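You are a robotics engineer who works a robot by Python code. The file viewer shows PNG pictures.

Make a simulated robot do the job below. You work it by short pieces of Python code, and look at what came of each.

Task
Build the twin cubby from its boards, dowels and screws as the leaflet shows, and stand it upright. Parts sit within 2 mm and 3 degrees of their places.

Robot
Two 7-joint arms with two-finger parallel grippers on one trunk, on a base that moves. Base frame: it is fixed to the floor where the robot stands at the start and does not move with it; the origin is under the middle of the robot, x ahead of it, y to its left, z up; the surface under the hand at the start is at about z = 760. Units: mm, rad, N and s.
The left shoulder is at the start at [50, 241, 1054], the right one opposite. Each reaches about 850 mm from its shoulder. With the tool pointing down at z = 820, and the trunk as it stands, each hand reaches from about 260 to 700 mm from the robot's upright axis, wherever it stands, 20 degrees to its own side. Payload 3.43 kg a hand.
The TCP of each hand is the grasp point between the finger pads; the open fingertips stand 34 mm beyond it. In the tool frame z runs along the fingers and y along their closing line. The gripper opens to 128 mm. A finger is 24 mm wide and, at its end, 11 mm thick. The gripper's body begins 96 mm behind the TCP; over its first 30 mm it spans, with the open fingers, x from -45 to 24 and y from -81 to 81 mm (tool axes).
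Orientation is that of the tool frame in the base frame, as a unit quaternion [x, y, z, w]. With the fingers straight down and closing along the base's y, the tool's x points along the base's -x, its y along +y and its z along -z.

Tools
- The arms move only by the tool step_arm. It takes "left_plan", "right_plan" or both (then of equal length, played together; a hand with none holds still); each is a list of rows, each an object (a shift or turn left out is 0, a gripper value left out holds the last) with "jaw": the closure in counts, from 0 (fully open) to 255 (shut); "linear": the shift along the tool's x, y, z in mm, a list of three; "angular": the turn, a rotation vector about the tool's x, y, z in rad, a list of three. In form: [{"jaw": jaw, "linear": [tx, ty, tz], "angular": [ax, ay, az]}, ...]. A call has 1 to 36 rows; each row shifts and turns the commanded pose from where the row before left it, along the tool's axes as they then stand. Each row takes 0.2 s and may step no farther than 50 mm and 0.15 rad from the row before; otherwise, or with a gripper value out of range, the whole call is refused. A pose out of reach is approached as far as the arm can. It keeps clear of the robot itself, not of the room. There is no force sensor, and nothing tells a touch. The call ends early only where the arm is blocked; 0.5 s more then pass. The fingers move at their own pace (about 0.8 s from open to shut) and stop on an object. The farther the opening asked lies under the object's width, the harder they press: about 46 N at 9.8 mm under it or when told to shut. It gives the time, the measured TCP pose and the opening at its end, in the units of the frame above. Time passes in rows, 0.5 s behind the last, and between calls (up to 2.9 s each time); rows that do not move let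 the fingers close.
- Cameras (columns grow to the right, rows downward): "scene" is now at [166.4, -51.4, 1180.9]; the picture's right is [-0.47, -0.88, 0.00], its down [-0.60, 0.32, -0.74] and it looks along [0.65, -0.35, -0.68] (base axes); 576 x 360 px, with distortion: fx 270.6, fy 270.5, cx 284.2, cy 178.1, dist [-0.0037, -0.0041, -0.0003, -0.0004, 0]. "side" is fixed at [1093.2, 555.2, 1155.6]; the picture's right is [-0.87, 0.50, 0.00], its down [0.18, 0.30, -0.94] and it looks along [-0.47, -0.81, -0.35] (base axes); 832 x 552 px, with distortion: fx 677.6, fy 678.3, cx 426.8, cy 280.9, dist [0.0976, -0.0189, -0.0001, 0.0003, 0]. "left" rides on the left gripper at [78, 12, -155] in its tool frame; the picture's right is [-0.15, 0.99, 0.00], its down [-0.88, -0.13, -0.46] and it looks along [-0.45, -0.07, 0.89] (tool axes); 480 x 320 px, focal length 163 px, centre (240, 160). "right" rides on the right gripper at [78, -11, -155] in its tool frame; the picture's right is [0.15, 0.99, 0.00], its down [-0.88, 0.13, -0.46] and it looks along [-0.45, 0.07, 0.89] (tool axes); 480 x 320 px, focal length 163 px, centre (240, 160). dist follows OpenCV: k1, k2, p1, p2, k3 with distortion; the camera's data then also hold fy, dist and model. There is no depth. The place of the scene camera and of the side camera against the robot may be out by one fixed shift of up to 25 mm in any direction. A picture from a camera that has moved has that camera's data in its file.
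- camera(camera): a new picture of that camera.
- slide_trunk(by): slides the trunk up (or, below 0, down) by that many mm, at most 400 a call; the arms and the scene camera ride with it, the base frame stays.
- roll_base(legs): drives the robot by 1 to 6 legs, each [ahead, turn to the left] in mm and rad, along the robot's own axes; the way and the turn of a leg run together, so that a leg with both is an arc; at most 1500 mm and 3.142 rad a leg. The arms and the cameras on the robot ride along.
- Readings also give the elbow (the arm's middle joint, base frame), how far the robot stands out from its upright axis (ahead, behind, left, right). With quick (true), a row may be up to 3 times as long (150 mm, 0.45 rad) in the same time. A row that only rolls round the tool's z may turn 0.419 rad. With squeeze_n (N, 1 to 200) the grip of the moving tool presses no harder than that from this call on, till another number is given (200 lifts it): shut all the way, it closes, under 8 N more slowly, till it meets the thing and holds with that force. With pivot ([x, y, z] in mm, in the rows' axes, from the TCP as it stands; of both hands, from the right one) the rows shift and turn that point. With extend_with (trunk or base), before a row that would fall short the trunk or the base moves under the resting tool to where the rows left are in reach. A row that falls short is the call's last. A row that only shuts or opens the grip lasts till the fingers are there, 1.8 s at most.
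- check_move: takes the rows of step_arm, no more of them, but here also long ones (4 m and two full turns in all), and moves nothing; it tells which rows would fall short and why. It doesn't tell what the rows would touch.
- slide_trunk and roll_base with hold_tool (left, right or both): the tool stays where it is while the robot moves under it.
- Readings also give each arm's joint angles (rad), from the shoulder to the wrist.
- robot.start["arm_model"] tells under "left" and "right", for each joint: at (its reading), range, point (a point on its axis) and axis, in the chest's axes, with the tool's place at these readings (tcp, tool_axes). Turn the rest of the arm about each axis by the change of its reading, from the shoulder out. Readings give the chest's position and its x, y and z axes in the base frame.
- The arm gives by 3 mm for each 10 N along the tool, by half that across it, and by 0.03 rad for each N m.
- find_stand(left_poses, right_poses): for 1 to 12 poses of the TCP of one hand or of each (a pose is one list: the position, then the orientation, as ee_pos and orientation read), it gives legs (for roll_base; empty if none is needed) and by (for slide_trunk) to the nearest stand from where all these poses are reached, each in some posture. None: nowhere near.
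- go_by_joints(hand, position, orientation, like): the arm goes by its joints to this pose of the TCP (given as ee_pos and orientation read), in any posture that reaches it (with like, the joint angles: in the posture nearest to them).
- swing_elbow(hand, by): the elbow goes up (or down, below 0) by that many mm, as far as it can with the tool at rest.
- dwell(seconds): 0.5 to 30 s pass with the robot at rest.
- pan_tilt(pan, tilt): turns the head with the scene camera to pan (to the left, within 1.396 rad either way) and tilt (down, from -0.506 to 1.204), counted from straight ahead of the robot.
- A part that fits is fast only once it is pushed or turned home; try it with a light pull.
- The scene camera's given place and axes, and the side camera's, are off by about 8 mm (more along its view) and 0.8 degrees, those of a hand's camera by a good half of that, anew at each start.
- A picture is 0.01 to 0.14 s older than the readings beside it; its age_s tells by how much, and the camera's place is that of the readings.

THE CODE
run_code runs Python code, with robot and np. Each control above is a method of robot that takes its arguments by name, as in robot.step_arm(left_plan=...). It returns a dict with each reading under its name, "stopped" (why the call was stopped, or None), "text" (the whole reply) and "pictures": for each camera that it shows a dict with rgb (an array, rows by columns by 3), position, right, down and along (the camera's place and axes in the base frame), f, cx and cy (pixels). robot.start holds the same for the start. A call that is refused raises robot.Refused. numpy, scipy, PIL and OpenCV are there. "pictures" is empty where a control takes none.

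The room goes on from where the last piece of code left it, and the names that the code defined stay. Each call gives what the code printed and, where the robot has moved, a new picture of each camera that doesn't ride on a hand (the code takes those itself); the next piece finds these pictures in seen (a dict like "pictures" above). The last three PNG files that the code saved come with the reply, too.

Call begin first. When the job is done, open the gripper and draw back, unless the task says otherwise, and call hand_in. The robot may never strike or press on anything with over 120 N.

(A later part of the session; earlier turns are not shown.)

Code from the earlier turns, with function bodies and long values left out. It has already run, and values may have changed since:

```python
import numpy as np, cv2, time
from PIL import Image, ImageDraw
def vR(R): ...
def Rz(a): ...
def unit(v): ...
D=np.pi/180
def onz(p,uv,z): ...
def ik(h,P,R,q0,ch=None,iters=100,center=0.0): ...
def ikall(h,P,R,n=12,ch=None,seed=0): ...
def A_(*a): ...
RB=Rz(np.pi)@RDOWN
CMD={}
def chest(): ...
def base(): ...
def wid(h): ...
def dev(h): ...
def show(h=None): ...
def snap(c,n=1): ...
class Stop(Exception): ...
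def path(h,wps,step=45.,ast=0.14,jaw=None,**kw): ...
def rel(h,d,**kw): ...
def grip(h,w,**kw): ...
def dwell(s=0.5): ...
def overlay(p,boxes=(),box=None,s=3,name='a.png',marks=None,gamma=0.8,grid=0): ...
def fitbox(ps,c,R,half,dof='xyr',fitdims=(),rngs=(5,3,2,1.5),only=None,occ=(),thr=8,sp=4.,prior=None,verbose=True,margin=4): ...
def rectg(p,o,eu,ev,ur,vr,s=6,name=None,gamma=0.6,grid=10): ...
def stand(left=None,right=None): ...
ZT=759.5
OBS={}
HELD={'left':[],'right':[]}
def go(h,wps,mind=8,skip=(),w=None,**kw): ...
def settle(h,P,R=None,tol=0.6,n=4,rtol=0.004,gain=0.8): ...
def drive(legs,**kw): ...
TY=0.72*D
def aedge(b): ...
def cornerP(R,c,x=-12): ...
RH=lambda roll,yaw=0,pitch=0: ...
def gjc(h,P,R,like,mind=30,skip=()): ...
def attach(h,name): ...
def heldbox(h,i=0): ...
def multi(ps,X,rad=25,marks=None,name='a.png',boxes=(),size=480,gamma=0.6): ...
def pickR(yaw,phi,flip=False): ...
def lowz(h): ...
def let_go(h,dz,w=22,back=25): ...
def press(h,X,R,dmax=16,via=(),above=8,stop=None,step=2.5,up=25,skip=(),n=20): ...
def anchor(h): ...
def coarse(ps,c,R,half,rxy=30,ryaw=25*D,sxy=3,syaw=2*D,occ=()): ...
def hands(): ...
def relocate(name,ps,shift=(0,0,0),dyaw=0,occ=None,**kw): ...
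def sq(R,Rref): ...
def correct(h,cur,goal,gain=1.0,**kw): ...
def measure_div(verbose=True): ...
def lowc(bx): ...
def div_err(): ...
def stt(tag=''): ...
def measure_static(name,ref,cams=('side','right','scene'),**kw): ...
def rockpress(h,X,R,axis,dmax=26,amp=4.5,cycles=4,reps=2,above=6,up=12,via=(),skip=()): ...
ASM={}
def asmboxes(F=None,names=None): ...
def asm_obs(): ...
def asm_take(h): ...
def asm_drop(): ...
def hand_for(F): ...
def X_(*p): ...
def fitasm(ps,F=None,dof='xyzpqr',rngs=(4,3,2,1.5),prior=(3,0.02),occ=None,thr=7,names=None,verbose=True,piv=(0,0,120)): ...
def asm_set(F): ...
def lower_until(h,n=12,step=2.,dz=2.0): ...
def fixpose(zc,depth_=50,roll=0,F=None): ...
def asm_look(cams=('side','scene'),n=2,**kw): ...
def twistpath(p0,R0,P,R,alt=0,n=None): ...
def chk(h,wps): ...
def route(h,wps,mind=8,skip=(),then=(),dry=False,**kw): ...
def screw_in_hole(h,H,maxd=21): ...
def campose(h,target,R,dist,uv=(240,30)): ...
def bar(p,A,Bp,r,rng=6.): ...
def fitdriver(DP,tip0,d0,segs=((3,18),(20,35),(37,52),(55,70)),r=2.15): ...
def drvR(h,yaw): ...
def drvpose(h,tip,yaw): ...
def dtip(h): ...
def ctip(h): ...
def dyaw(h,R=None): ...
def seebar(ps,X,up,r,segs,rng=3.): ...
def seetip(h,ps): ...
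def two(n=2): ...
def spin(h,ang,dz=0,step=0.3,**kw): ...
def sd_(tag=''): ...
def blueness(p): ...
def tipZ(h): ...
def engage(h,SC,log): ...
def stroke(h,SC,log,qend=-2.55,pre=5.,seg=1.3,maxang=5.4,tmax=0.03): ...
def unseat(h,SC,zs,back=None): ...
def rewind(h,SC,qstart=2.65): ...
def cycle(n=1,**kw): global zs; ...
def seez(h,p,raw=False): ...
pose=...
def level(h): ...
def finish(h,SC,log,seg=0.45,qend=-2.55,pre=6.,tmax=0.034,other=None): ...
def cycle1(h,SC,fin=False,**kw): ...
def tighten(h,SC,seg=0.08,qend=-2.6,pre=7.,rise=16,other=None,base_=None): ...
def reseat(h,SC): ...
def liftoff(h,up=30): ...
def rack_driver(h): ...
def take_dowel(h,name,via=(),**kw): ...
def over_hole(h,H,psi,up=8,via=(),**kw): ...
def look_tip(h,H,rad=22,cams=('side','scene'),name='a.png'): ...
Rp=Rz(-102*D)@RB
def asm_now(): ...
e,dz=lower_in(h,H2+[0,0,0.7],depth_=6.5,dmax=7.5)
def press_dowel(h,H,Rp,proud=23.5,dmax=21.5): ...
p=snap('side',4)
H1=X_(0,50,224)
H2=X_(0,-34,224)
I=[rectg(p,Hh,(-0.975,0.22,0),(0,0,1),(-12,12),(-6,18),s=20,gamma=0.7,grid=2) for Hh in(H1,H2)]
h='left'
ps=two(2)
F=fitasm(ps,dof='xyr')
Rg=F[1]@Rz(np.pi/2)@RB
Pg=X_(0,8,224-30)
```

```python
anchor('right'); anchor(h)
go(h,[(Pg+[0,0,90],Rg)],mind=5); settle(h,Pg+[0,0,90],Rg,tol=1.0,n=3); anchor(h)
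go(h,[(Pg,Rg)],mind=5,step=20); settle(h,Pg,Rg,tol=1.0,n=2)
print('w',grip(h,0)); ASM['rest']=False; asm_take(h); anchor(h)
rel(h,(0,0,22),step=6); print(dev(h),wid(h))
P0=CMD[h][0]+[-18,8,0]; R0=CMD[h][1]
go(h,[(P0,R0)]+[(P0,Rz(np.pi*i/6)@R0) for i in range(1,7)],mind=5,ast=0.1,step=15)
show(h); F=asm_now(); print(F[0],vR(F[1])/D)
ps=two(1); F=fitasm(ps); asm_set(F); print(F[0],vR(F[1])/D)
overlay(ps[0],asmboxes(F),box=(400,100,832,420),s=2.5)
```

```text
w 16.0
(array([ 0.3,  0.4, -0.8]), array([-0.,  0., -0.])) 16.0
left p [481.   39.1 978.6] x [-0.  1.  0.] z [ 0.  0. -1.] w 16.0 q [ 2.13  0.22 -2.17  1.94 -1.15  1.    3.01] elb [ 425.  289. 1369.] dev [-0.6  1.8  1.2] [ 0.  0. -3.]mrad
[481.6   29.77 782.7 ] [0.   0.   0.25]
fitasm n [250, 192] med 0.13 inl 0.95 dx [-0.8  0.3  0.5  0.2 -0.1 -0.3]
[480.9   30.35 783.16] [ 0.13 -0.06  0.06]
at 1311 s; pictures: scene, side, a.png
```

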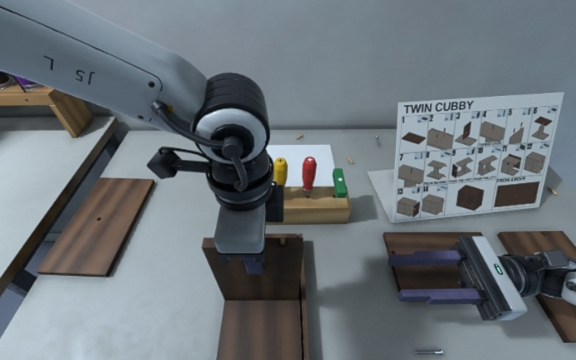

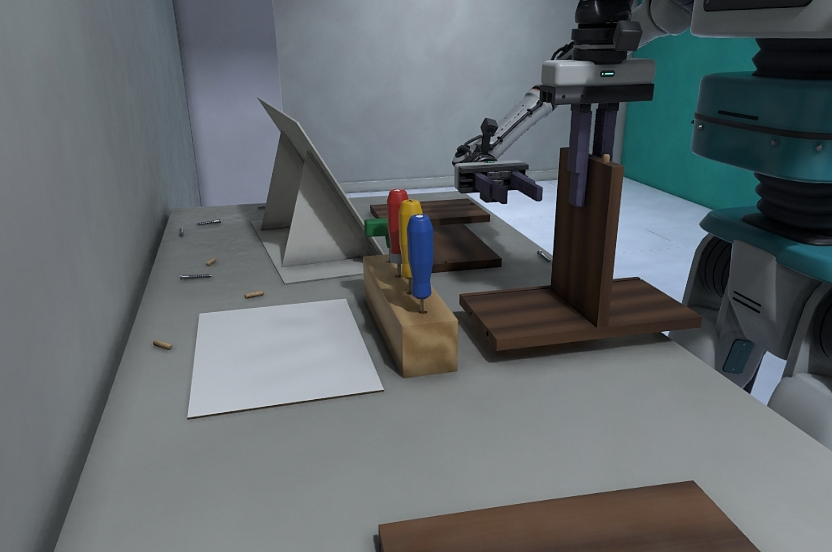

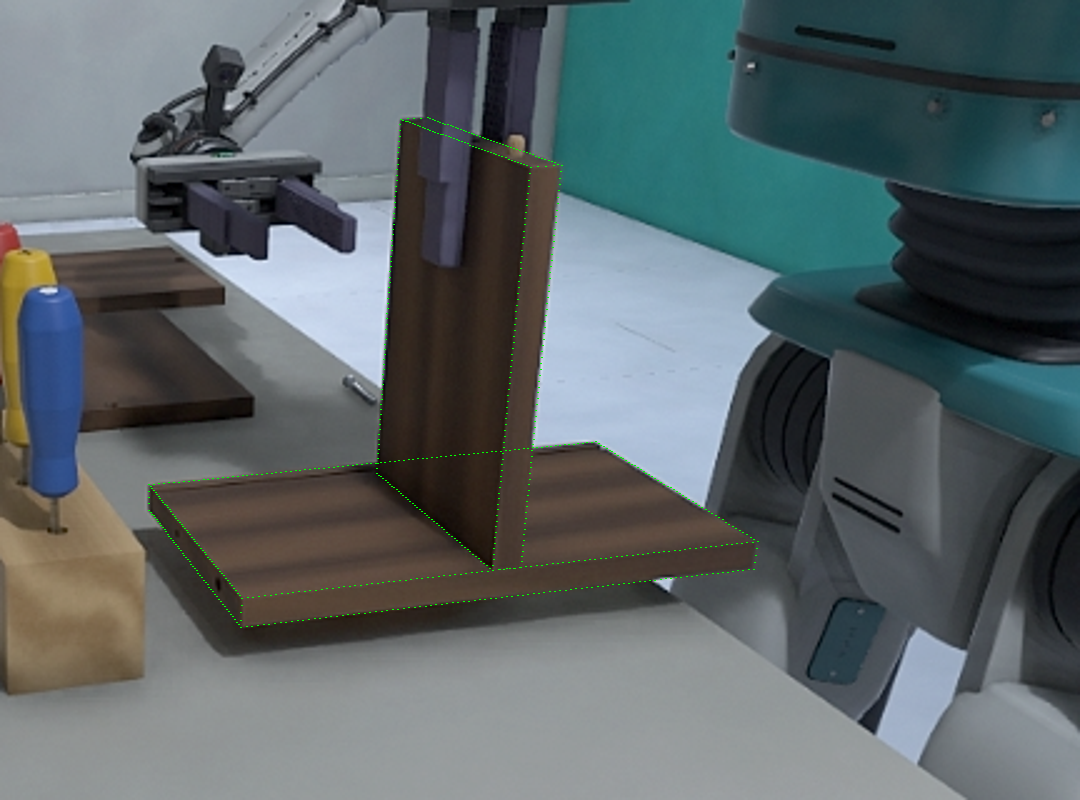

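```python
anchor(h)
P,R=hand_for((A_(500,25,ZT+5),Rz(0)))
go(h,[(P+[0,0,10],R),(P,R)],mind=2,step=10); print(lower_until(h,8,2.,1.5))
asm_drop(); grip(h,50); anchor(h); rel(h,(0,0,100),step=25)
ps=two(2); F=fitasm(ps,F=(A_(*ASM['F'][0][:2],ZT),Rz(0)),dof='xyr'); asm_set(F); print(F[0],vR(F[1])/D)
show()
# feasibility of the placing pose for the top board
for roll in(np.pi/2,-np.pi/2):
    Rt=RH(roll,-np.pi/2); print(roll,Rt[:,0].round(2),Rt[:,2].round(2))
    for q,e,m,el in ikall('left',X_(-28,60,232),Rt,n=12): print('  ',q.round(2),round(m,2),el.round(0))
```

```text
1.7999999999999545
fitasm n [293, 223] med 0.12 inl 0.96 dx [-0.7  1.4  0.1]
[500.57  24.26 759.5 ] [0.   0.   0.06]
left p [ 503.7   30.7 1053.8] x [-0.  1. -0.] z [ 0. -0. -1.] w 49.7 q [ 2.21  0.26 -2.06  1.81 -1.    1.19  2.88] elb [ 415.  298. 1393.] dev [ 2.6 -1.9 -0.9] [ 0. -0.  0.]mrad
right p [ 474.9 -227.9  903.1] x [0.   0.01 1.  ] z [-0.01  1.   -0.01] w 49.8 q [ 0.48  1.08 -1.1   1.36 -0.24  1.36 -2.18] elb [ 237. -512. 1080.] dev [-0.4  0.1 -0.6] [-3.  1.  1.]mrad
t 1316.9 base [108.37  -0.78  -0.01] chestz 1218.9 stopped None
1.5707963267948966 [-1.   -0.01  0.  ] [ 0.01 -1.    0.  ]
   [-0.01  0.44 -0.06  1.88  1.97 -1.37  0.25] 0.64 [178. 369. 937.]
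   [ 1.09  1.13 -1.76  1.88  0.13  0.81  2.4 ] 0.6 [ 294.  510. 1145.]
   [-0.01  0.37 -0.01  1.88 -1.22  1.43 -2.87] 0.13 [177. 352. 930.]
   [ 1.43  1.06 -2.2   1.88 -2.73 -0.86 -0.97] 0.13 [ 325.  500. 1185.]
-1.5707963267948966 [1.   0.01 0.  ] [ 0.01 -1.    0.  ]
   [ 0.    0.54 -0.15  1.88 -1.09  1.27  0.2 ] 0.64 [181. 396. 951.]
   [ 0.91  1.13 -1.54  1.88  0.    0.81 -0.63] 0.64 [ 281.  511. 1128.]
   [ 1.32  1.09 -2.05  1.88  0.31  0.84 -0.89] 0.52 [ 314.  505. 1170.]
   [ 1.49  1.03 -2.28  1.88 -2.68 -0.88  2.13] 0.19 [ 332.  497. 1193.]
   [-0.01  0.33  0.02  1.88  1.89 -1.47 -2.86] 0.14 [177. 341. 926.]
   [ 0.32  1.   -0.77  1.88  2.64 -0.89  2.93] 0.08 [ 231.  492. 1053.]
at 1317 s; pictures: scene, side
```

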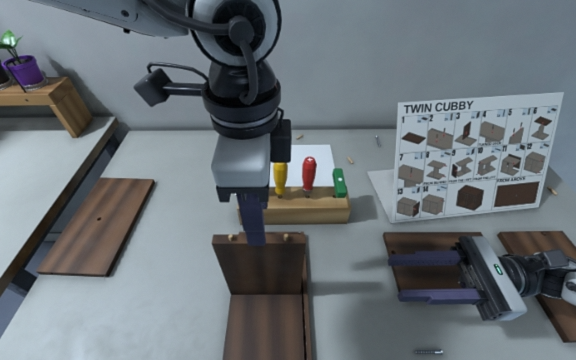

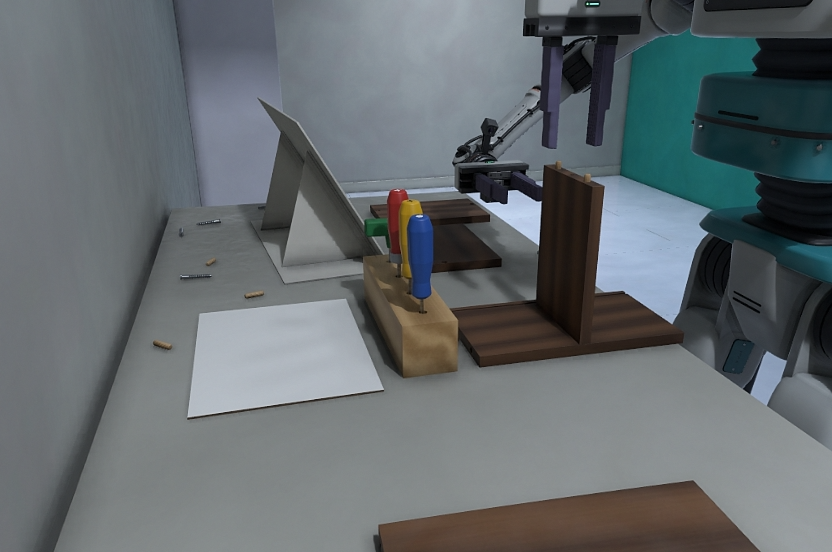

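```python
def pushpose(c,yaw,half,phi=15*D,hh=4.,gap=0.,flip=False,lat=0.,thick=16.):
    """fingers on the face of a board that lies in the direction yaw from its centre c, tool leaning by phi along yaw"""
    R=pickR(yaw,phi,flip); d=A_(np.cos(yaw),np.sin(yaw),0); n=A_(-d[1],d[0],0)
    off=half+gap+(max(0,(thick-hh))*np.tan(phi) if phi>0 else 0)
    if phi>=0: P=cornerP(R,A_(c[0],c[1],ZT+hh)+d*off+n*lat,12 if flip else -12)
    else:
        P=cornerP(R,A_(c[0],c[1],ZT+hh+24*np.sin(-phi))+d*off+n*lat,12 if flip else -12)
    return P,R
def arcposes(c,yaw,half,r,ang,n=12,**kw):
    """the board moves along -yaw and turns by ang (sign: + anticlockwise) on the radius r"""
    nrm=A_(-np.sin(yaw),np.cos(yaw),0)*np.sign(ang); cor=np.array(c)-nrm*r; out=[];cs=[]
    for i in range(n+1):
        t=ang*i/n; ci=cor+Rz(t)@nrm*r; out.append(pushpose(ci,yaw+t,half,**kw)); cs.append((ci,t))
    return out,cs
c,Rb,hb=OBS['B2']; yb=np.arctan2(Rb[1,0],Rb[0,0])
for phi in(15,25):
    W,cs=arcposes(c,yb,144,155,92*D,phi=phi*D,n=4)
    print([w[0].round(0).tolist() for w in W],cs[-1])
    print(phi,stand(left=W+[pushpose(A_(385,300,0),0,80,phi=15*D)]))
    for da,hd in((0,0),(100,0),(40,30)):
        c0,Rc=chest(); b=base(); o=A_(b[0],b[1],0); ch=(o+[da,0,0]+Rz(hd*D)@(c0-o),Rz(hd*D)@Rc)
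        q=[1.2,0.6,-1.3,1,-1,1,0.5]; s=[]
        for P,R in W:
            q,e,m,el=ik('left',P,R,q,ch,center=0.3); s.append((round(e),round(m,2)))
        print(da,hd,np.array(s).tolist(),q.round(2))
```

```text
[[831.0, 453.0, 799.0], [760.0, 502.0, 799.0], [676.0, 519.0, 799.0], [592.0, 502.0, 799.0], [521.0, 454.0, 799.0]] (array([520.2 , 303.93, 767.5 ]), 1.6057029118347832)
15 ((185, 148, -16), 0.0)
0 0 [[81.0, 0.37], [21.0, 0.31], [0.0, 0.9], [0.0, 0.85], [0.0, 0.69]] [ 0.99  1.19 -1.46  1.68 -2.07  1.32  2.19]
100 0 [[0.0, 0.67], [0.0, 1.03], [0.0, 0.87], [0.0, 0.74], [0.0, 0.49]] [ 0.61  1.43 -1.22  2.02 -2.19  1.27  2.33]
40 30 [[175.0, 0.37], [115.0, 0.37], [38.0, 0.37], [0.0, 0.71], [0.0, 0.69]] [ 1.29  0.46 -1.75  1.28 -1.99  1.31  2.  ]
[[827.0, 453.0, 799.0], [757.0, 500.0, 799.0], [673.0, 516.0, 799.0], [590.0, 499.0, 799.0], [521.0, 450.0, 799.0]] (array([520.2 , 303.93, 767.5 ]), 1.6057029118347832)
25 ((185, 148, -16), 0.0)
0 0 [[50.0, 0.31], [0.0, 0.64], [0.0, 0.75], [0.0, 0.61], [0.0, 0.56]] [ 1.04  1.11 -1.56  1.71 -2.23  1.45  2.34]
100 0 [[0.0, 0.96], [0.0, 0.8], [0.0, 0.57], [0.0, 0.47], [0.0, 0.46]] [ 0.66  1.32 -1.3   2.05 -2.37  1.47  2.47]
40 30 [[146.0, 0.37], [87.0, 0.34], [0.0, 0.34], [0.0, 0.73], [0.0, 0.62]] [ 1.3   0.39 -1.83  1.32 -2.13  1.39  2.16]
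at 1317 s; pictures: scene, side
```

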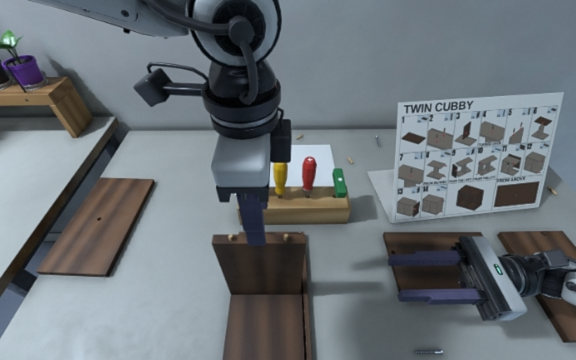

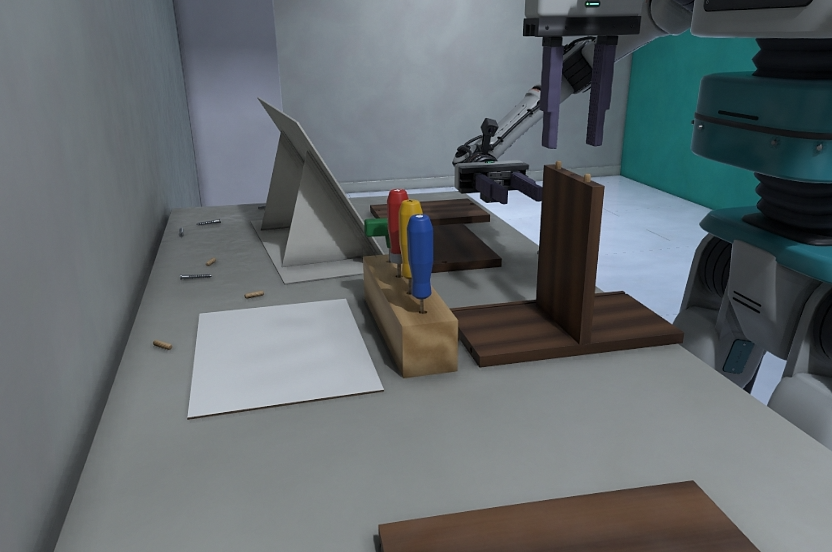

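```python
anchor('right'); go('right',[(A_(400,-250,930),None)])
h='left'; anchor(h)
go(h,[(CMD[h][0]+[0,0,30],None),(A_(520,330,1050),Rz(-0.8)@CMD[h][1]),(A_(560,420,950),pickR(0,20*D))],mind=15)
drive([[100,0]])
ps=[snap('side',2),snap('scene',2),snap('left',2)]
b=relocate('B2',ps,rxy=9,ryaw=4*D)
show(); overlay(ps[2],[b],s=2)
```

```text
base [208.19  -0.07  -0.01] 
fitbox n 257 med 0.11 inl 0.93 dx [-0.3 -1.3  0.4] sd [0.1 0.1 0.1]
B2 [680.8 460.  767.5] yaw -2.0
left p [656.7 421.2 949.7] x [0.94 0.   0.34] z [ 0.34 -0.   -0.94] w 49.7 q [ 2.05  1.48 -2.23  1.98 -1.79  1.09  0.56] elb [ 309.  549. 1226.] dev [0. 0. 0.] [0. 0. 0.]mrad
right p [ 500.5 -251.5  931.7] x [0.   0.01 1.  ] z [-0.01  1.   -0.01] w 49.8 q [ 0.3   1.35 -1.08  1.63 -0.13  1.32 -2.32] elb [ 287. -543. 1138.] dev [0. 0. 0.] [0. 0. 0.]mrad
t 1322.6 base [208.19  -0.07  -0.01] chestz 1216.4 stopped None
at 1323 s; pictures: scene, side, a.png
```

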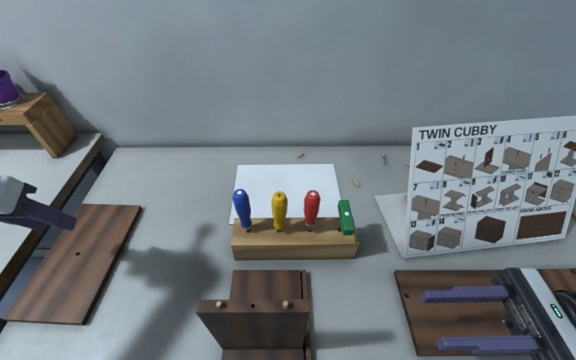

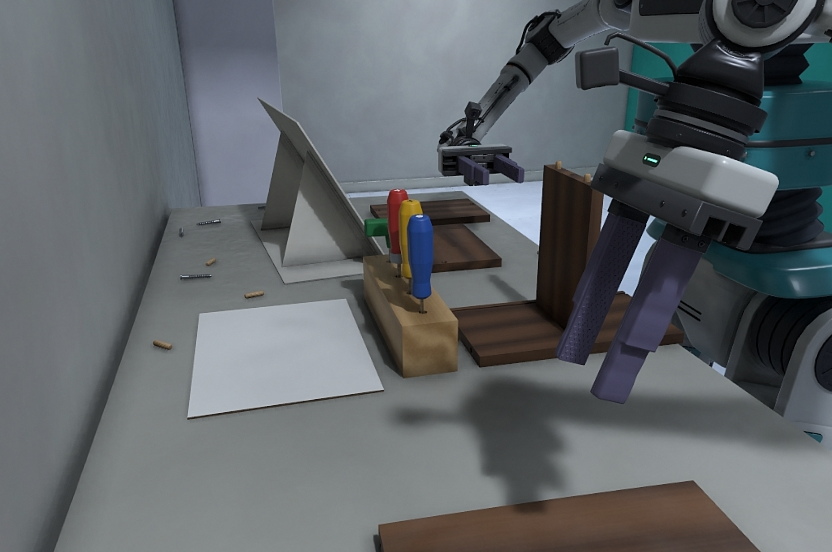

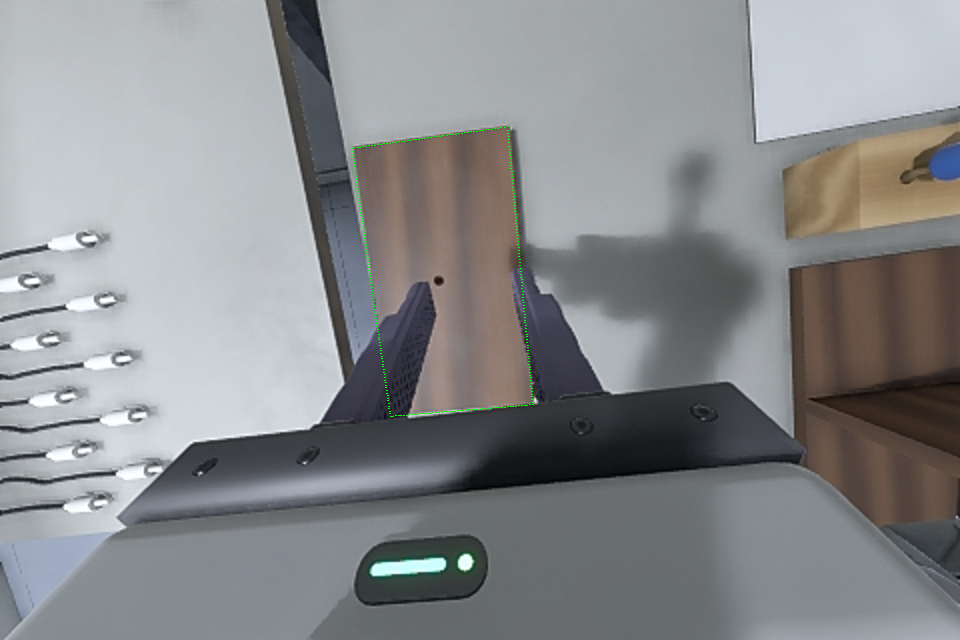

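```python
def push_along(h,W,W0,via=(),skip=(),step=10,lift=60,back=6):
    """W0: pose a little behind the face; W: poses of the push"""
    go(h,list(via)+[(W0[0]+[0,0,45],W0[1])],mind=5); settle(h,W0[0]+[0,0,45],W0[1],tol=1.2,n=2); anchor(h)
    go(h,[(W0[0]+[0,0,5],W0[1])],mind=2.5,step=20); settle(h,W0[0],W0[1],tol=1.0,n=3); anchor(h)
    print('low z',lowz(h)-ZT)
    go(h,W,mind=2,skip=skip,step=step,ast=0.06); print('end dev',dev(h)[0].round(1),'low',round(lowz(h)-ZT,1))
    d=W[-1][0]-W[-2][0] if len(W)>1 else W[-1][0]-W0[0]
    path(h,[(CMD[h][0]-unit(d)*back+[0,0,3],None),(CMD[h][0]-unit(d)*back+[0,0,lift],None)],step=20); anchor(h)
grip(h,116)
c,Rb,hb=OBS['B2']; yb=np.arctan2(Rb[1,0],Rb[0,0])
W,cs=arcposes(c,yb,144,155,92.5*D,phi=18*D,n=12,hh=5)
W0=pushpose(c,yb,144,phi=18*D,gap=10,hh=5)
push_along(h,W,W0,skip=('B2',),lift=140)
ps=[snap('side',2),snap('scene',2),snap('left',2)]
b=relocate('B2',ps,shift=cs[-1][0]-c,dyaw=cs[-1][1],rxy=30,ryaw=16*D)
overlay(ps[1],[b],s=2)
```

```text
low z 4.7858134522304
end dev [0.  0.7 2.3] low 7.0
fitbox n 92 med 0.29 inl 0.64 dx [ 2.1  0.5 -3.3] sd [0.3 0.3 0.4]
B2 [549.6 277.2 767.5] yaw 90.6
at 1340 s; pictures: scene, side, a.png
```

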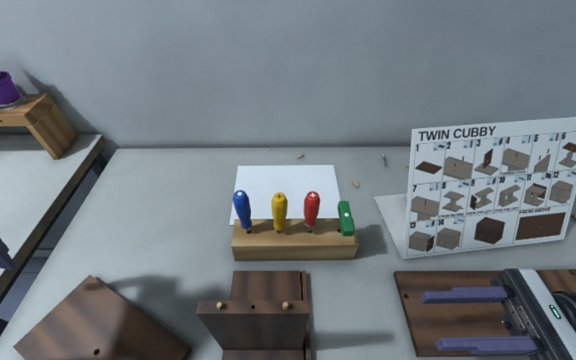

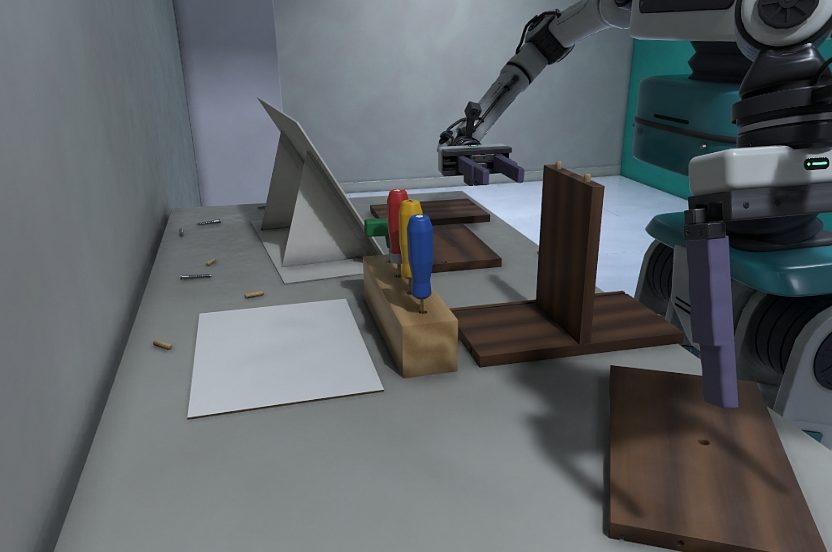

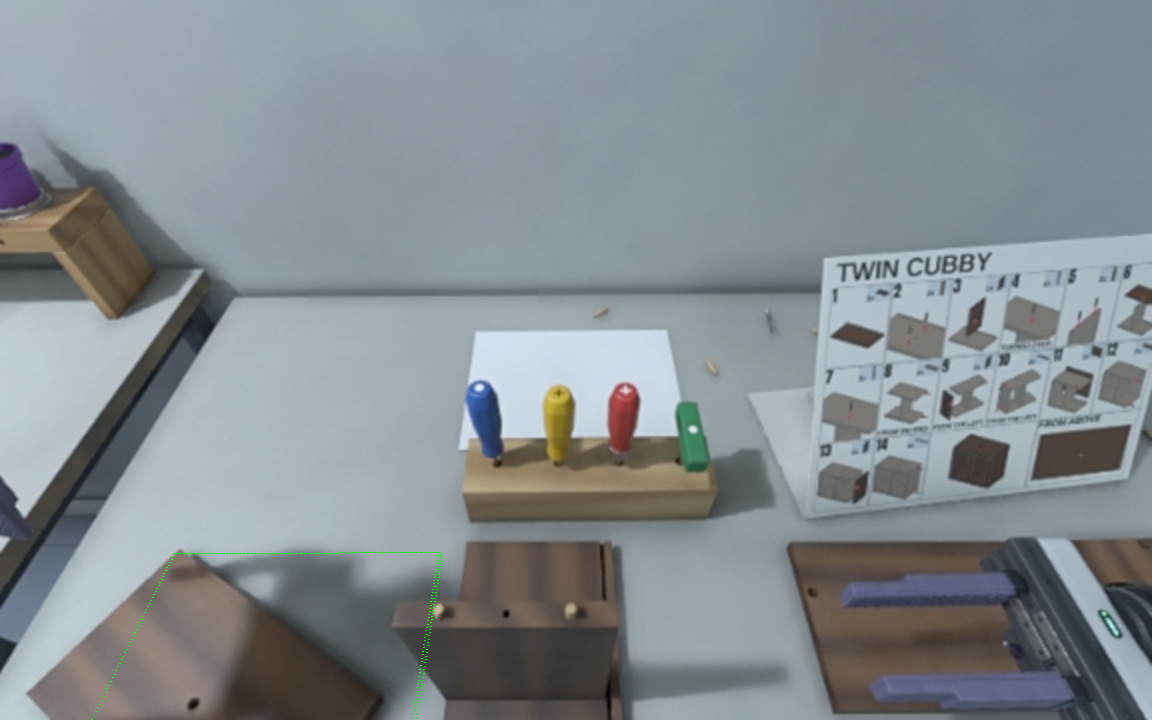

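```python
drive([[-100,0]])
ps=[snap('side',2),snap('scene',2),snap('left',2)]
c0=onz(ps[0],(704,442),ZT+16); print(c0)
OBS['B2']=(A_(c0[0]+7,c0[1]-4,ZT+8),Rz(58*D),hb)
b=relocate('B2',ps,rxy=12,ryaw=20*D)
overlay(ps[1],[b],s=2); show()
```

```text
base [107.56  -2.68  -0.  ] 
[488.54 335.37 775.5 ]
fitbox n 359 med 0.27 inl 0.81 dx [-0.1 -1.6 -0.8] sd [0.1 0.1 0.1]
B2 [495.5 329.8 767.5] yaw 61.5
left p [424.5 459.2 942.8] x [-0.01  0.95  0.3 ] z [-0.    0.3  -0.95] w 115.9 q [ 1.62  1.59 -1.81  2.22 -1.93  1.61  2.24] elb [ 177.  552. 1214.] dev [0. 0. 0.] [0. 0. 0.]mrad
right p [ 403.1 -248.6  931.5] x [-0.    0.01  1.  ] z [-0.02  1.   -0.01] w 49.8 q [ 0.3   1.34 -1.08  1.62 -0.13  1.32 -2.32] elb [ 189. -541. 1138.] dev [0. 0. 0.] [0. 0. 0.]mrad
t 1341.4 base [107.56  -2.68  -0.  ] chestz 1220.1 stopped None
at 1341 s; pictures: scene, side, a.png
```

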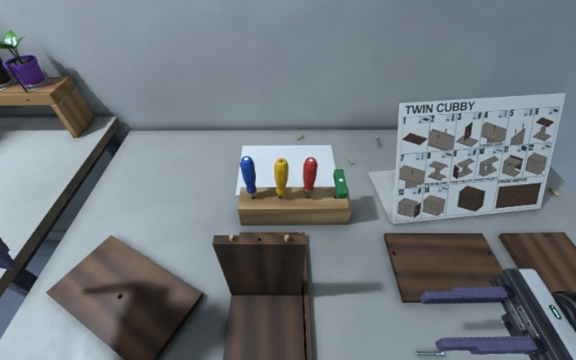

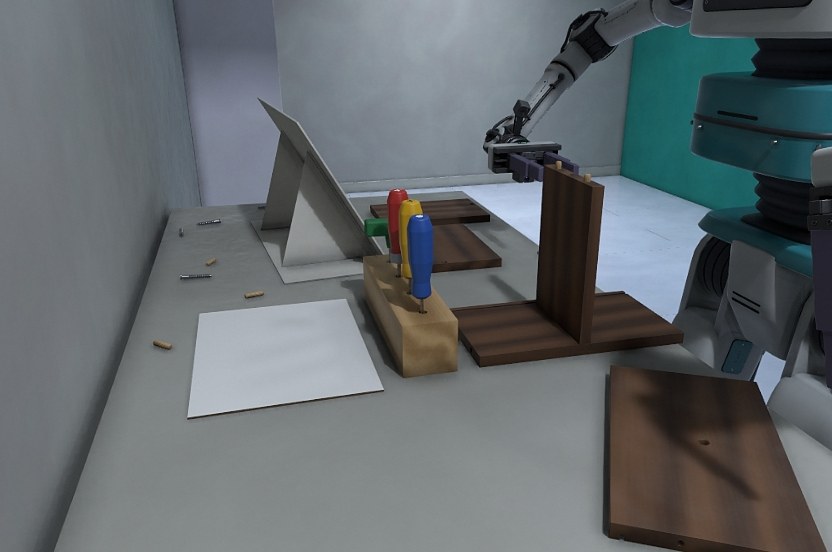

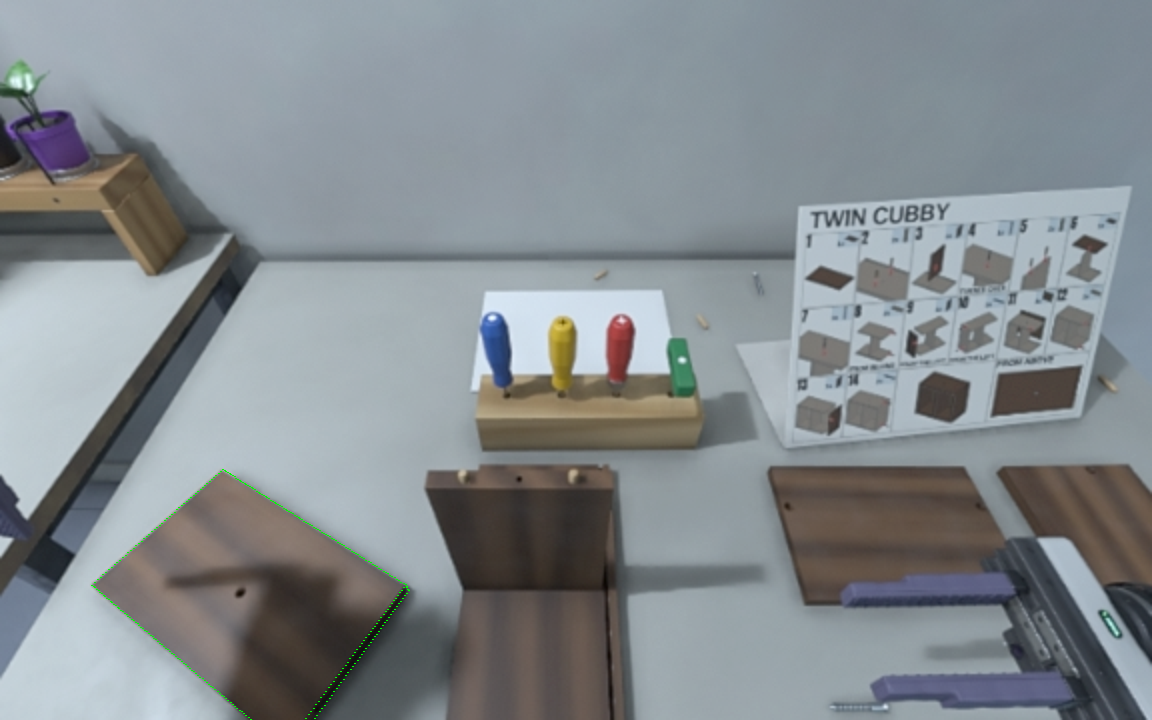

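```python
h='left'; anchor(h)
W0=pushpose(A_(650,337,0),0,0,phi=15*D,hh=5); W=[pushpose(A_(520,345,0),0,0,phi=15*D,hh=5)]
route(h,[(W0[0]+[0,0,100],W0[1])],then=[W0]+W)
push_along(h,W,W0,skip=('B2',),lift=140)
ps=[snap('side',2),snap('scene',2),snap('left',2)]
OBS['B2']=(A_(445,290,ZT+8),Rz(86*D),hb)
b=relocate('B2',ps,rxy=30,ryaw=14*D)
overlay(ps[1],[b],s=2)
```

```text
low z 4.024950280328994
end dev [ 2.4 -1.   0.5] low 5.2
fitbox n 270 med 0.15 inl 0.92 dx [ 0.2  0.  -1.3] sd [0.1 0.1 0.1]
B2 [433.2 308.  767.5] yaw 85.2
at 1354 s; pictures: scene, side, a.png
```

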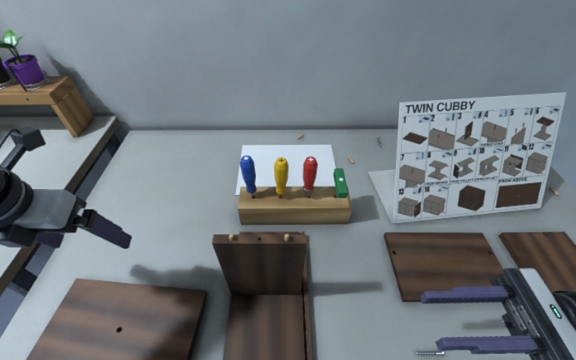

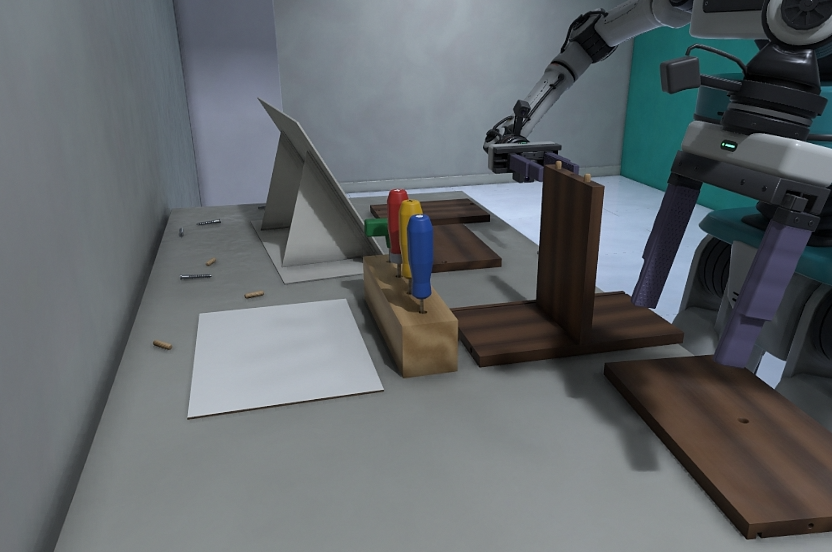

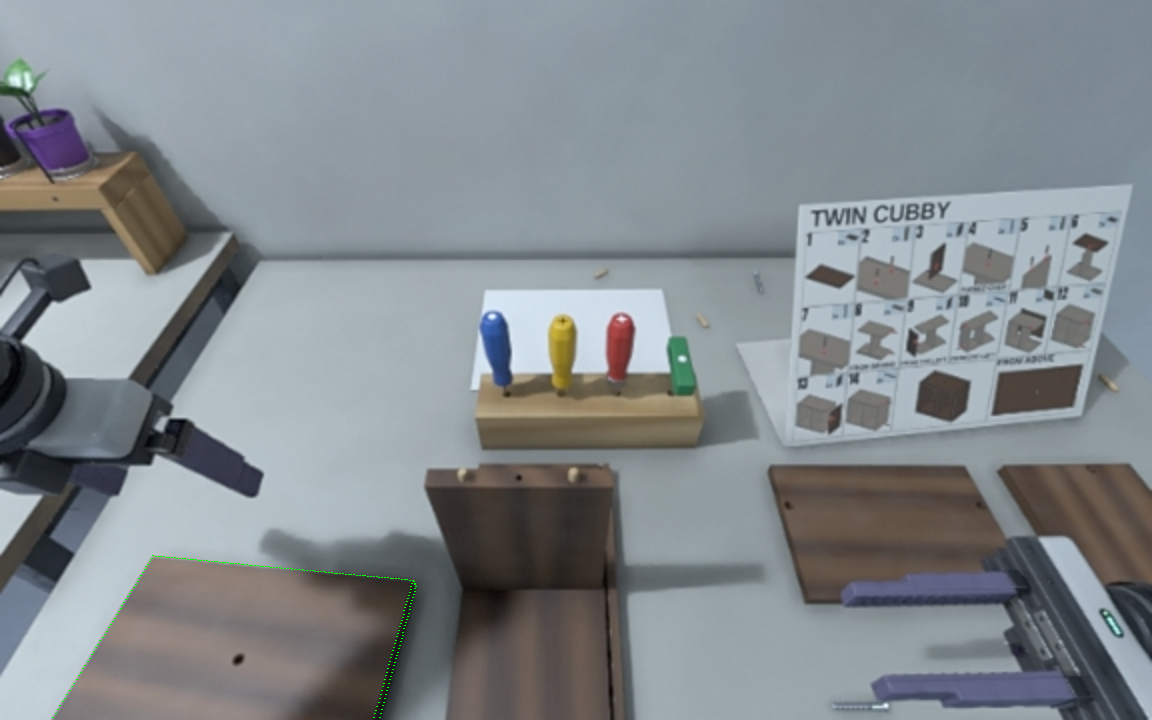

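```python
c=OBS['B2'][0]; ta=aedge(c[1])+25+80
W0=pushpose(A_(c[0]+80+18,c[1]+14,0),TY,0,phi=15*D,hh=5); W=[pushpose(A_(ta,c[1]+14,0),TY,0,phi=15*D,hh=5)]
push_along(h,W,W0,skip=('B2',),lift=140)
drive([[-360,0]])
robot.pan_tilt(pan=0.3,tilt=0.75); dwell()
ps=[snap('side',2),snap('scene',2),snap('left',2)]
OBS['B2']=(A_(ta-80,c[1],ZT+8),Rz(90*D),hb)
b=relocate('B2',ps,rxy=12,ryaw=6*D); print('overhang',aedge(b[0][1])-(b[0][0]-80))
overlay(ps[1],[b],s=2); show()
for roll in(np.pi/2,-np.pi/2):
    Rt=RH(roll,0); print(roll,Rt[:,0].round(2))
    for q,e,m,el in ikall('left',A_(318,278,767.5),Rt,n=12): print('  ',q.round(2),round(m,2),el.round(0))
```

```text
low z 3.1774099160769538
end dev [1.4 1.3 3.1] low 7.9
base [-234.32    1.9    -0.01] 
fitbox n 352 med 0.31 inl 0.73 dx [ 0.1  2.2 -1.6] sd [0.1 0.2 0.1]
B2 [386.7 304.2 767.5] yaw 91.1
overhang 51.95522380286627
left p [126.6 323.  941.1] x [0.96 0.01 0.26] z [ 0.26  0.   -0.97] w 115.9 q [ 1.52  1.45 -1.73  2.36 -1.94  1.28  0.98] elb [-132.  547. 1210.] dev [-0.3 -0.1 -0.1] [0. 0. 0.]mrad
right p [  52.1 -249.   931.7] x [-0.    0.01  1.  ] z [-0.01  1.   -0.01] w 49.8 q [ 0.3   1.34 -1.08  1.62 -0.13  1.33 -2.33] elb [-159. -541. 1138.] dev [-0.2  0.  -0.1] [0. 0. 0.]mrad
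t 1366.8 base [-234.82    1.85   -0.01] chestz 1220.5 stopped None
1.5707963267948966 [ 0.01 -1.    0.  ]
   [ 0.19  0.54 -0.89  1.18  1.43  0.81  0.93] 0.95 [-125.  387.  954.]
   [ 0.06  0.41 -0.56  1.18  1.1   0.63  1.01] 0.81 [-155.  355.  934.]
   [ 0.12  0.49 -0.74  1.18 -1.85 -0.73 -2.19] 0.81 [-140.  374.  944.]
   [-0.03  0.2  -0.18  1.18  0.48  0.46  1.33] 0.6 [-179.  298.  915.]
   [ 0.02 -0.2   0.45  1.18  2.25 -0.56 -0.96] 0.2 [-165.  188.  915.]
-1.5707963267948966 [-0.01  1.    0.  ]
   [ 0.24  0.58 -1.    1.18 -1.63 -0.86  0.92] 0.98 [-114.  395.  962.]
   [ 0.04  0.39 -0.52  1.18 -2.09 -0.61  1.03] 0.77 [-158.  350.  931.]
   [-0.04  0.17 -0.14  1.18  0.39  0.45 -1.75] 0.57 [-180.  291.  914.]
   [-0.04  0.06  0.04  1.18 -0.04  0.43 -1.48] 0.46 [-182.  259.  911.]
   [-0.02 -0.08  0.26  1.18 -0.54  0.47 -1.16] 0.32 [-176.  220.  911.]
   [ 0.9  -0.39  2.28  1.18  0.75 -1.45  2.1 ] 0.01 [  32.  136. 1029.]
at 1367 s; pictures: scene, side, a.png
```

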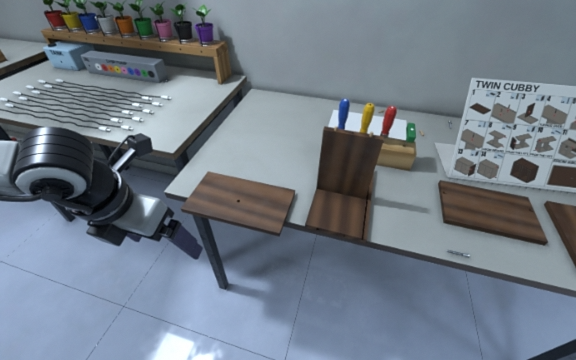

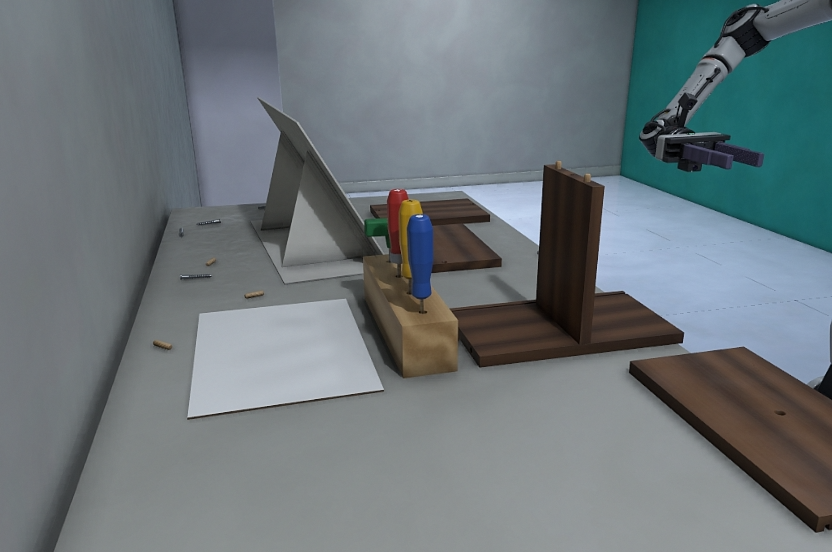

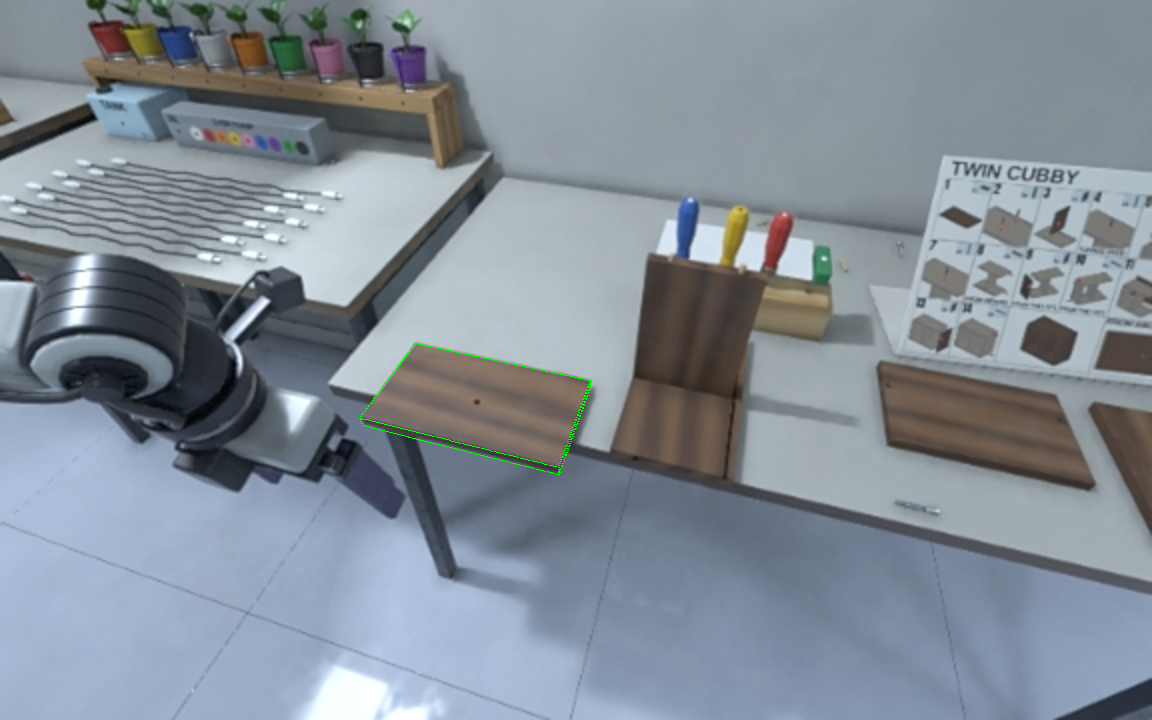

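```python
h='left'; anchor(h); grip(h,50)
c,Rb,hb=OBS['B2']; yb=np.arctan2(Rb[1,0],Rb[0,0])-np.pi/2
Rg=RH(np.pi/2,yb); Pg=c+Rb@A_(-30,80-13,0); print(Pg, aedge(Pg[1])-Pg[0])
go(h,[(A_(150,330,1000),None)])
gjc(h,A_(230,300,900),Rg,[0.19,0.54,-0.89,1.18,1.43,0.81,0.93],mind=30)
go(h,[(Pg+[-75,0,40],Rg),(Pg+[-65,0,0],Rg)]); settle(h,Pg+[-65,0,0],Rg,tol=1.0,n=3); anchor(h)
ps=[snap('side',2),snap('scene',2),snap('left',2)]
b=fitbox(ps,*OBS['B2'],occ=hands()); OBS['B2']=b; print(b[0])
overlay(ps[2],[b,OBS['table']],s=2); show(h)
```

```text
[320.32 272.99 767.5 ] 38.772224738943464
left p [230.7 301.1 900.1] x [ 0.03 -1.   -0.  ] z [1.   0.03 0.  ] w 50.6 q [-0.21  0.89 -0.63  1.96  1.78  0.84  0.47] elb [-217.  473. 1017.] dev [0.7 1.1 0.1] [ 1. -3.  0.]mrad
fitbox n 345 med 0.32 inl 0.74 dx [-0.  0. -0.] sd [0.1 0.2 0.1]
[386.72 304.28 767.5 ]
left p [256.6 273.5 766.8] x [ 0.03 -1.   -0.  ] z [ 1.    0.03 -0.  ] w 50.6 q [-0.    0.58 -0.82  1.36  1.41  0.87  0.84] elb [-176.  398.  951.] dev [0. 0. 0.] [0. 0. 0.]mrad
at 1376 s; pictures: scene, side, a.png
```

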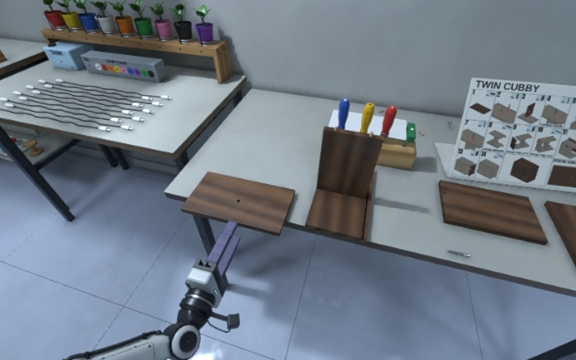

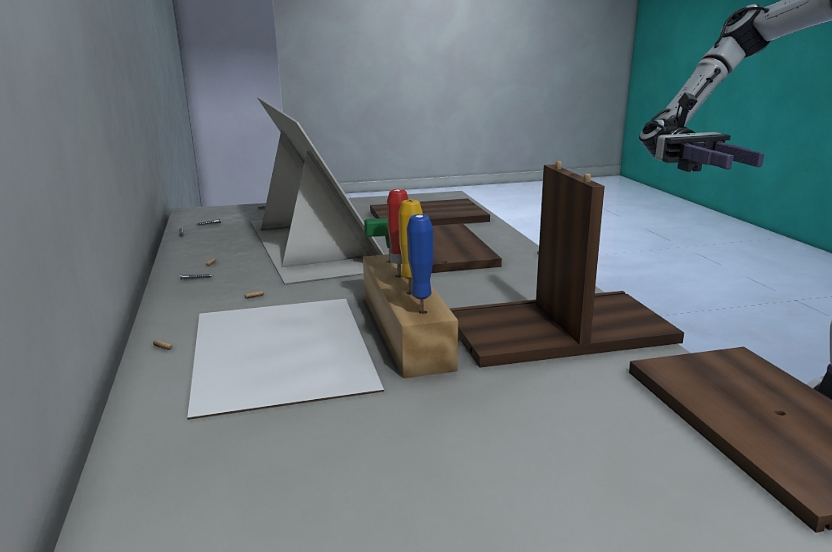

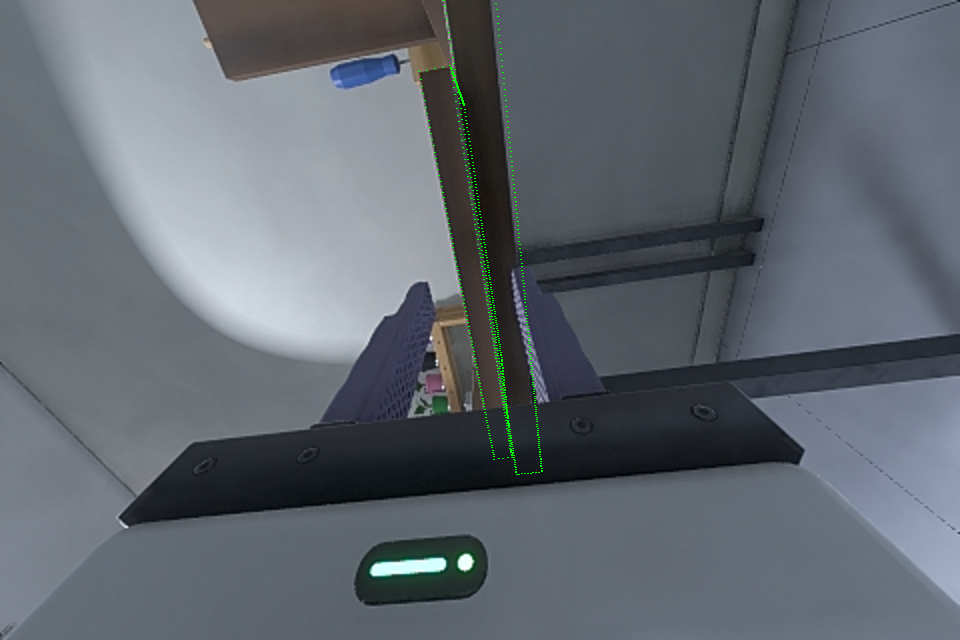

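```python
go(h,[(Pg-[6,0,0],Rg)],mind=3,step=20); settle(h,Pg-[0.7,0,0],Rg,tol=1.0,n=3,gain=0.6); anchor(h); show(h)
print('w',grip(h,0)); attach(h,'B2'); anchor(h)
rel(h,(0,0,25),step=8); rel(h,(0,0,70),step=20); show(h)
ps=two(2); b0=heldbox(h)
b=fitbox(ps,*b0,dof='xyzpqr',occ=hands(),prior=(3,0.03)) ; print(b[0]-b0[0],vR(b[1]@b0[1].T)/D)
overlay(ps[0],[b],box=(550,180,832,520),s=2.5); print(list(OBS))
```

```text
left p [319.5 272.3 768.5] x [ 0.03 -1.    0.01] z [ 1.    0.03 -0.  ] w 50.6 q [ 0.17  0.51 -0.84  1.2   1.43  0.79  0.89] elb [-130.  380.  950.] dev [0. 0. 0.] [0. 0. 0.]mrad
w 15.7
left p [318.2 272.8 863. ] x [ 0.03 -1.    0.  ] z [ 1.    0.03 -0.  ] w 15.6 q [ 0.06  0.64 -0.68  1.63  1.75  0.68  0.47] elb [-158.  417.  965.] dev [-1.1 -0.2  0.3] [ 1.  1. -1.]mrad
fitbox n 329 med 0.17 inl 0.91 dx [ 1.1  0.1  0.3  0.2 -0.1 -0.7] sd [0.2 0.2 0.1 0.1 0.1 0.2]
[1.07 0.07 0.34] [ 0.11 -0.04 -0.42]
['table', 'wall', 'rack', 'yellow', 'red', 'green', 'leaflet', 'leafstand', 'S1', 'S2', 'BACK', 'bench', 'blue', 'asm_bottom', 'asm_div']
at 1384 s; pictures: scene, side, a.png
```

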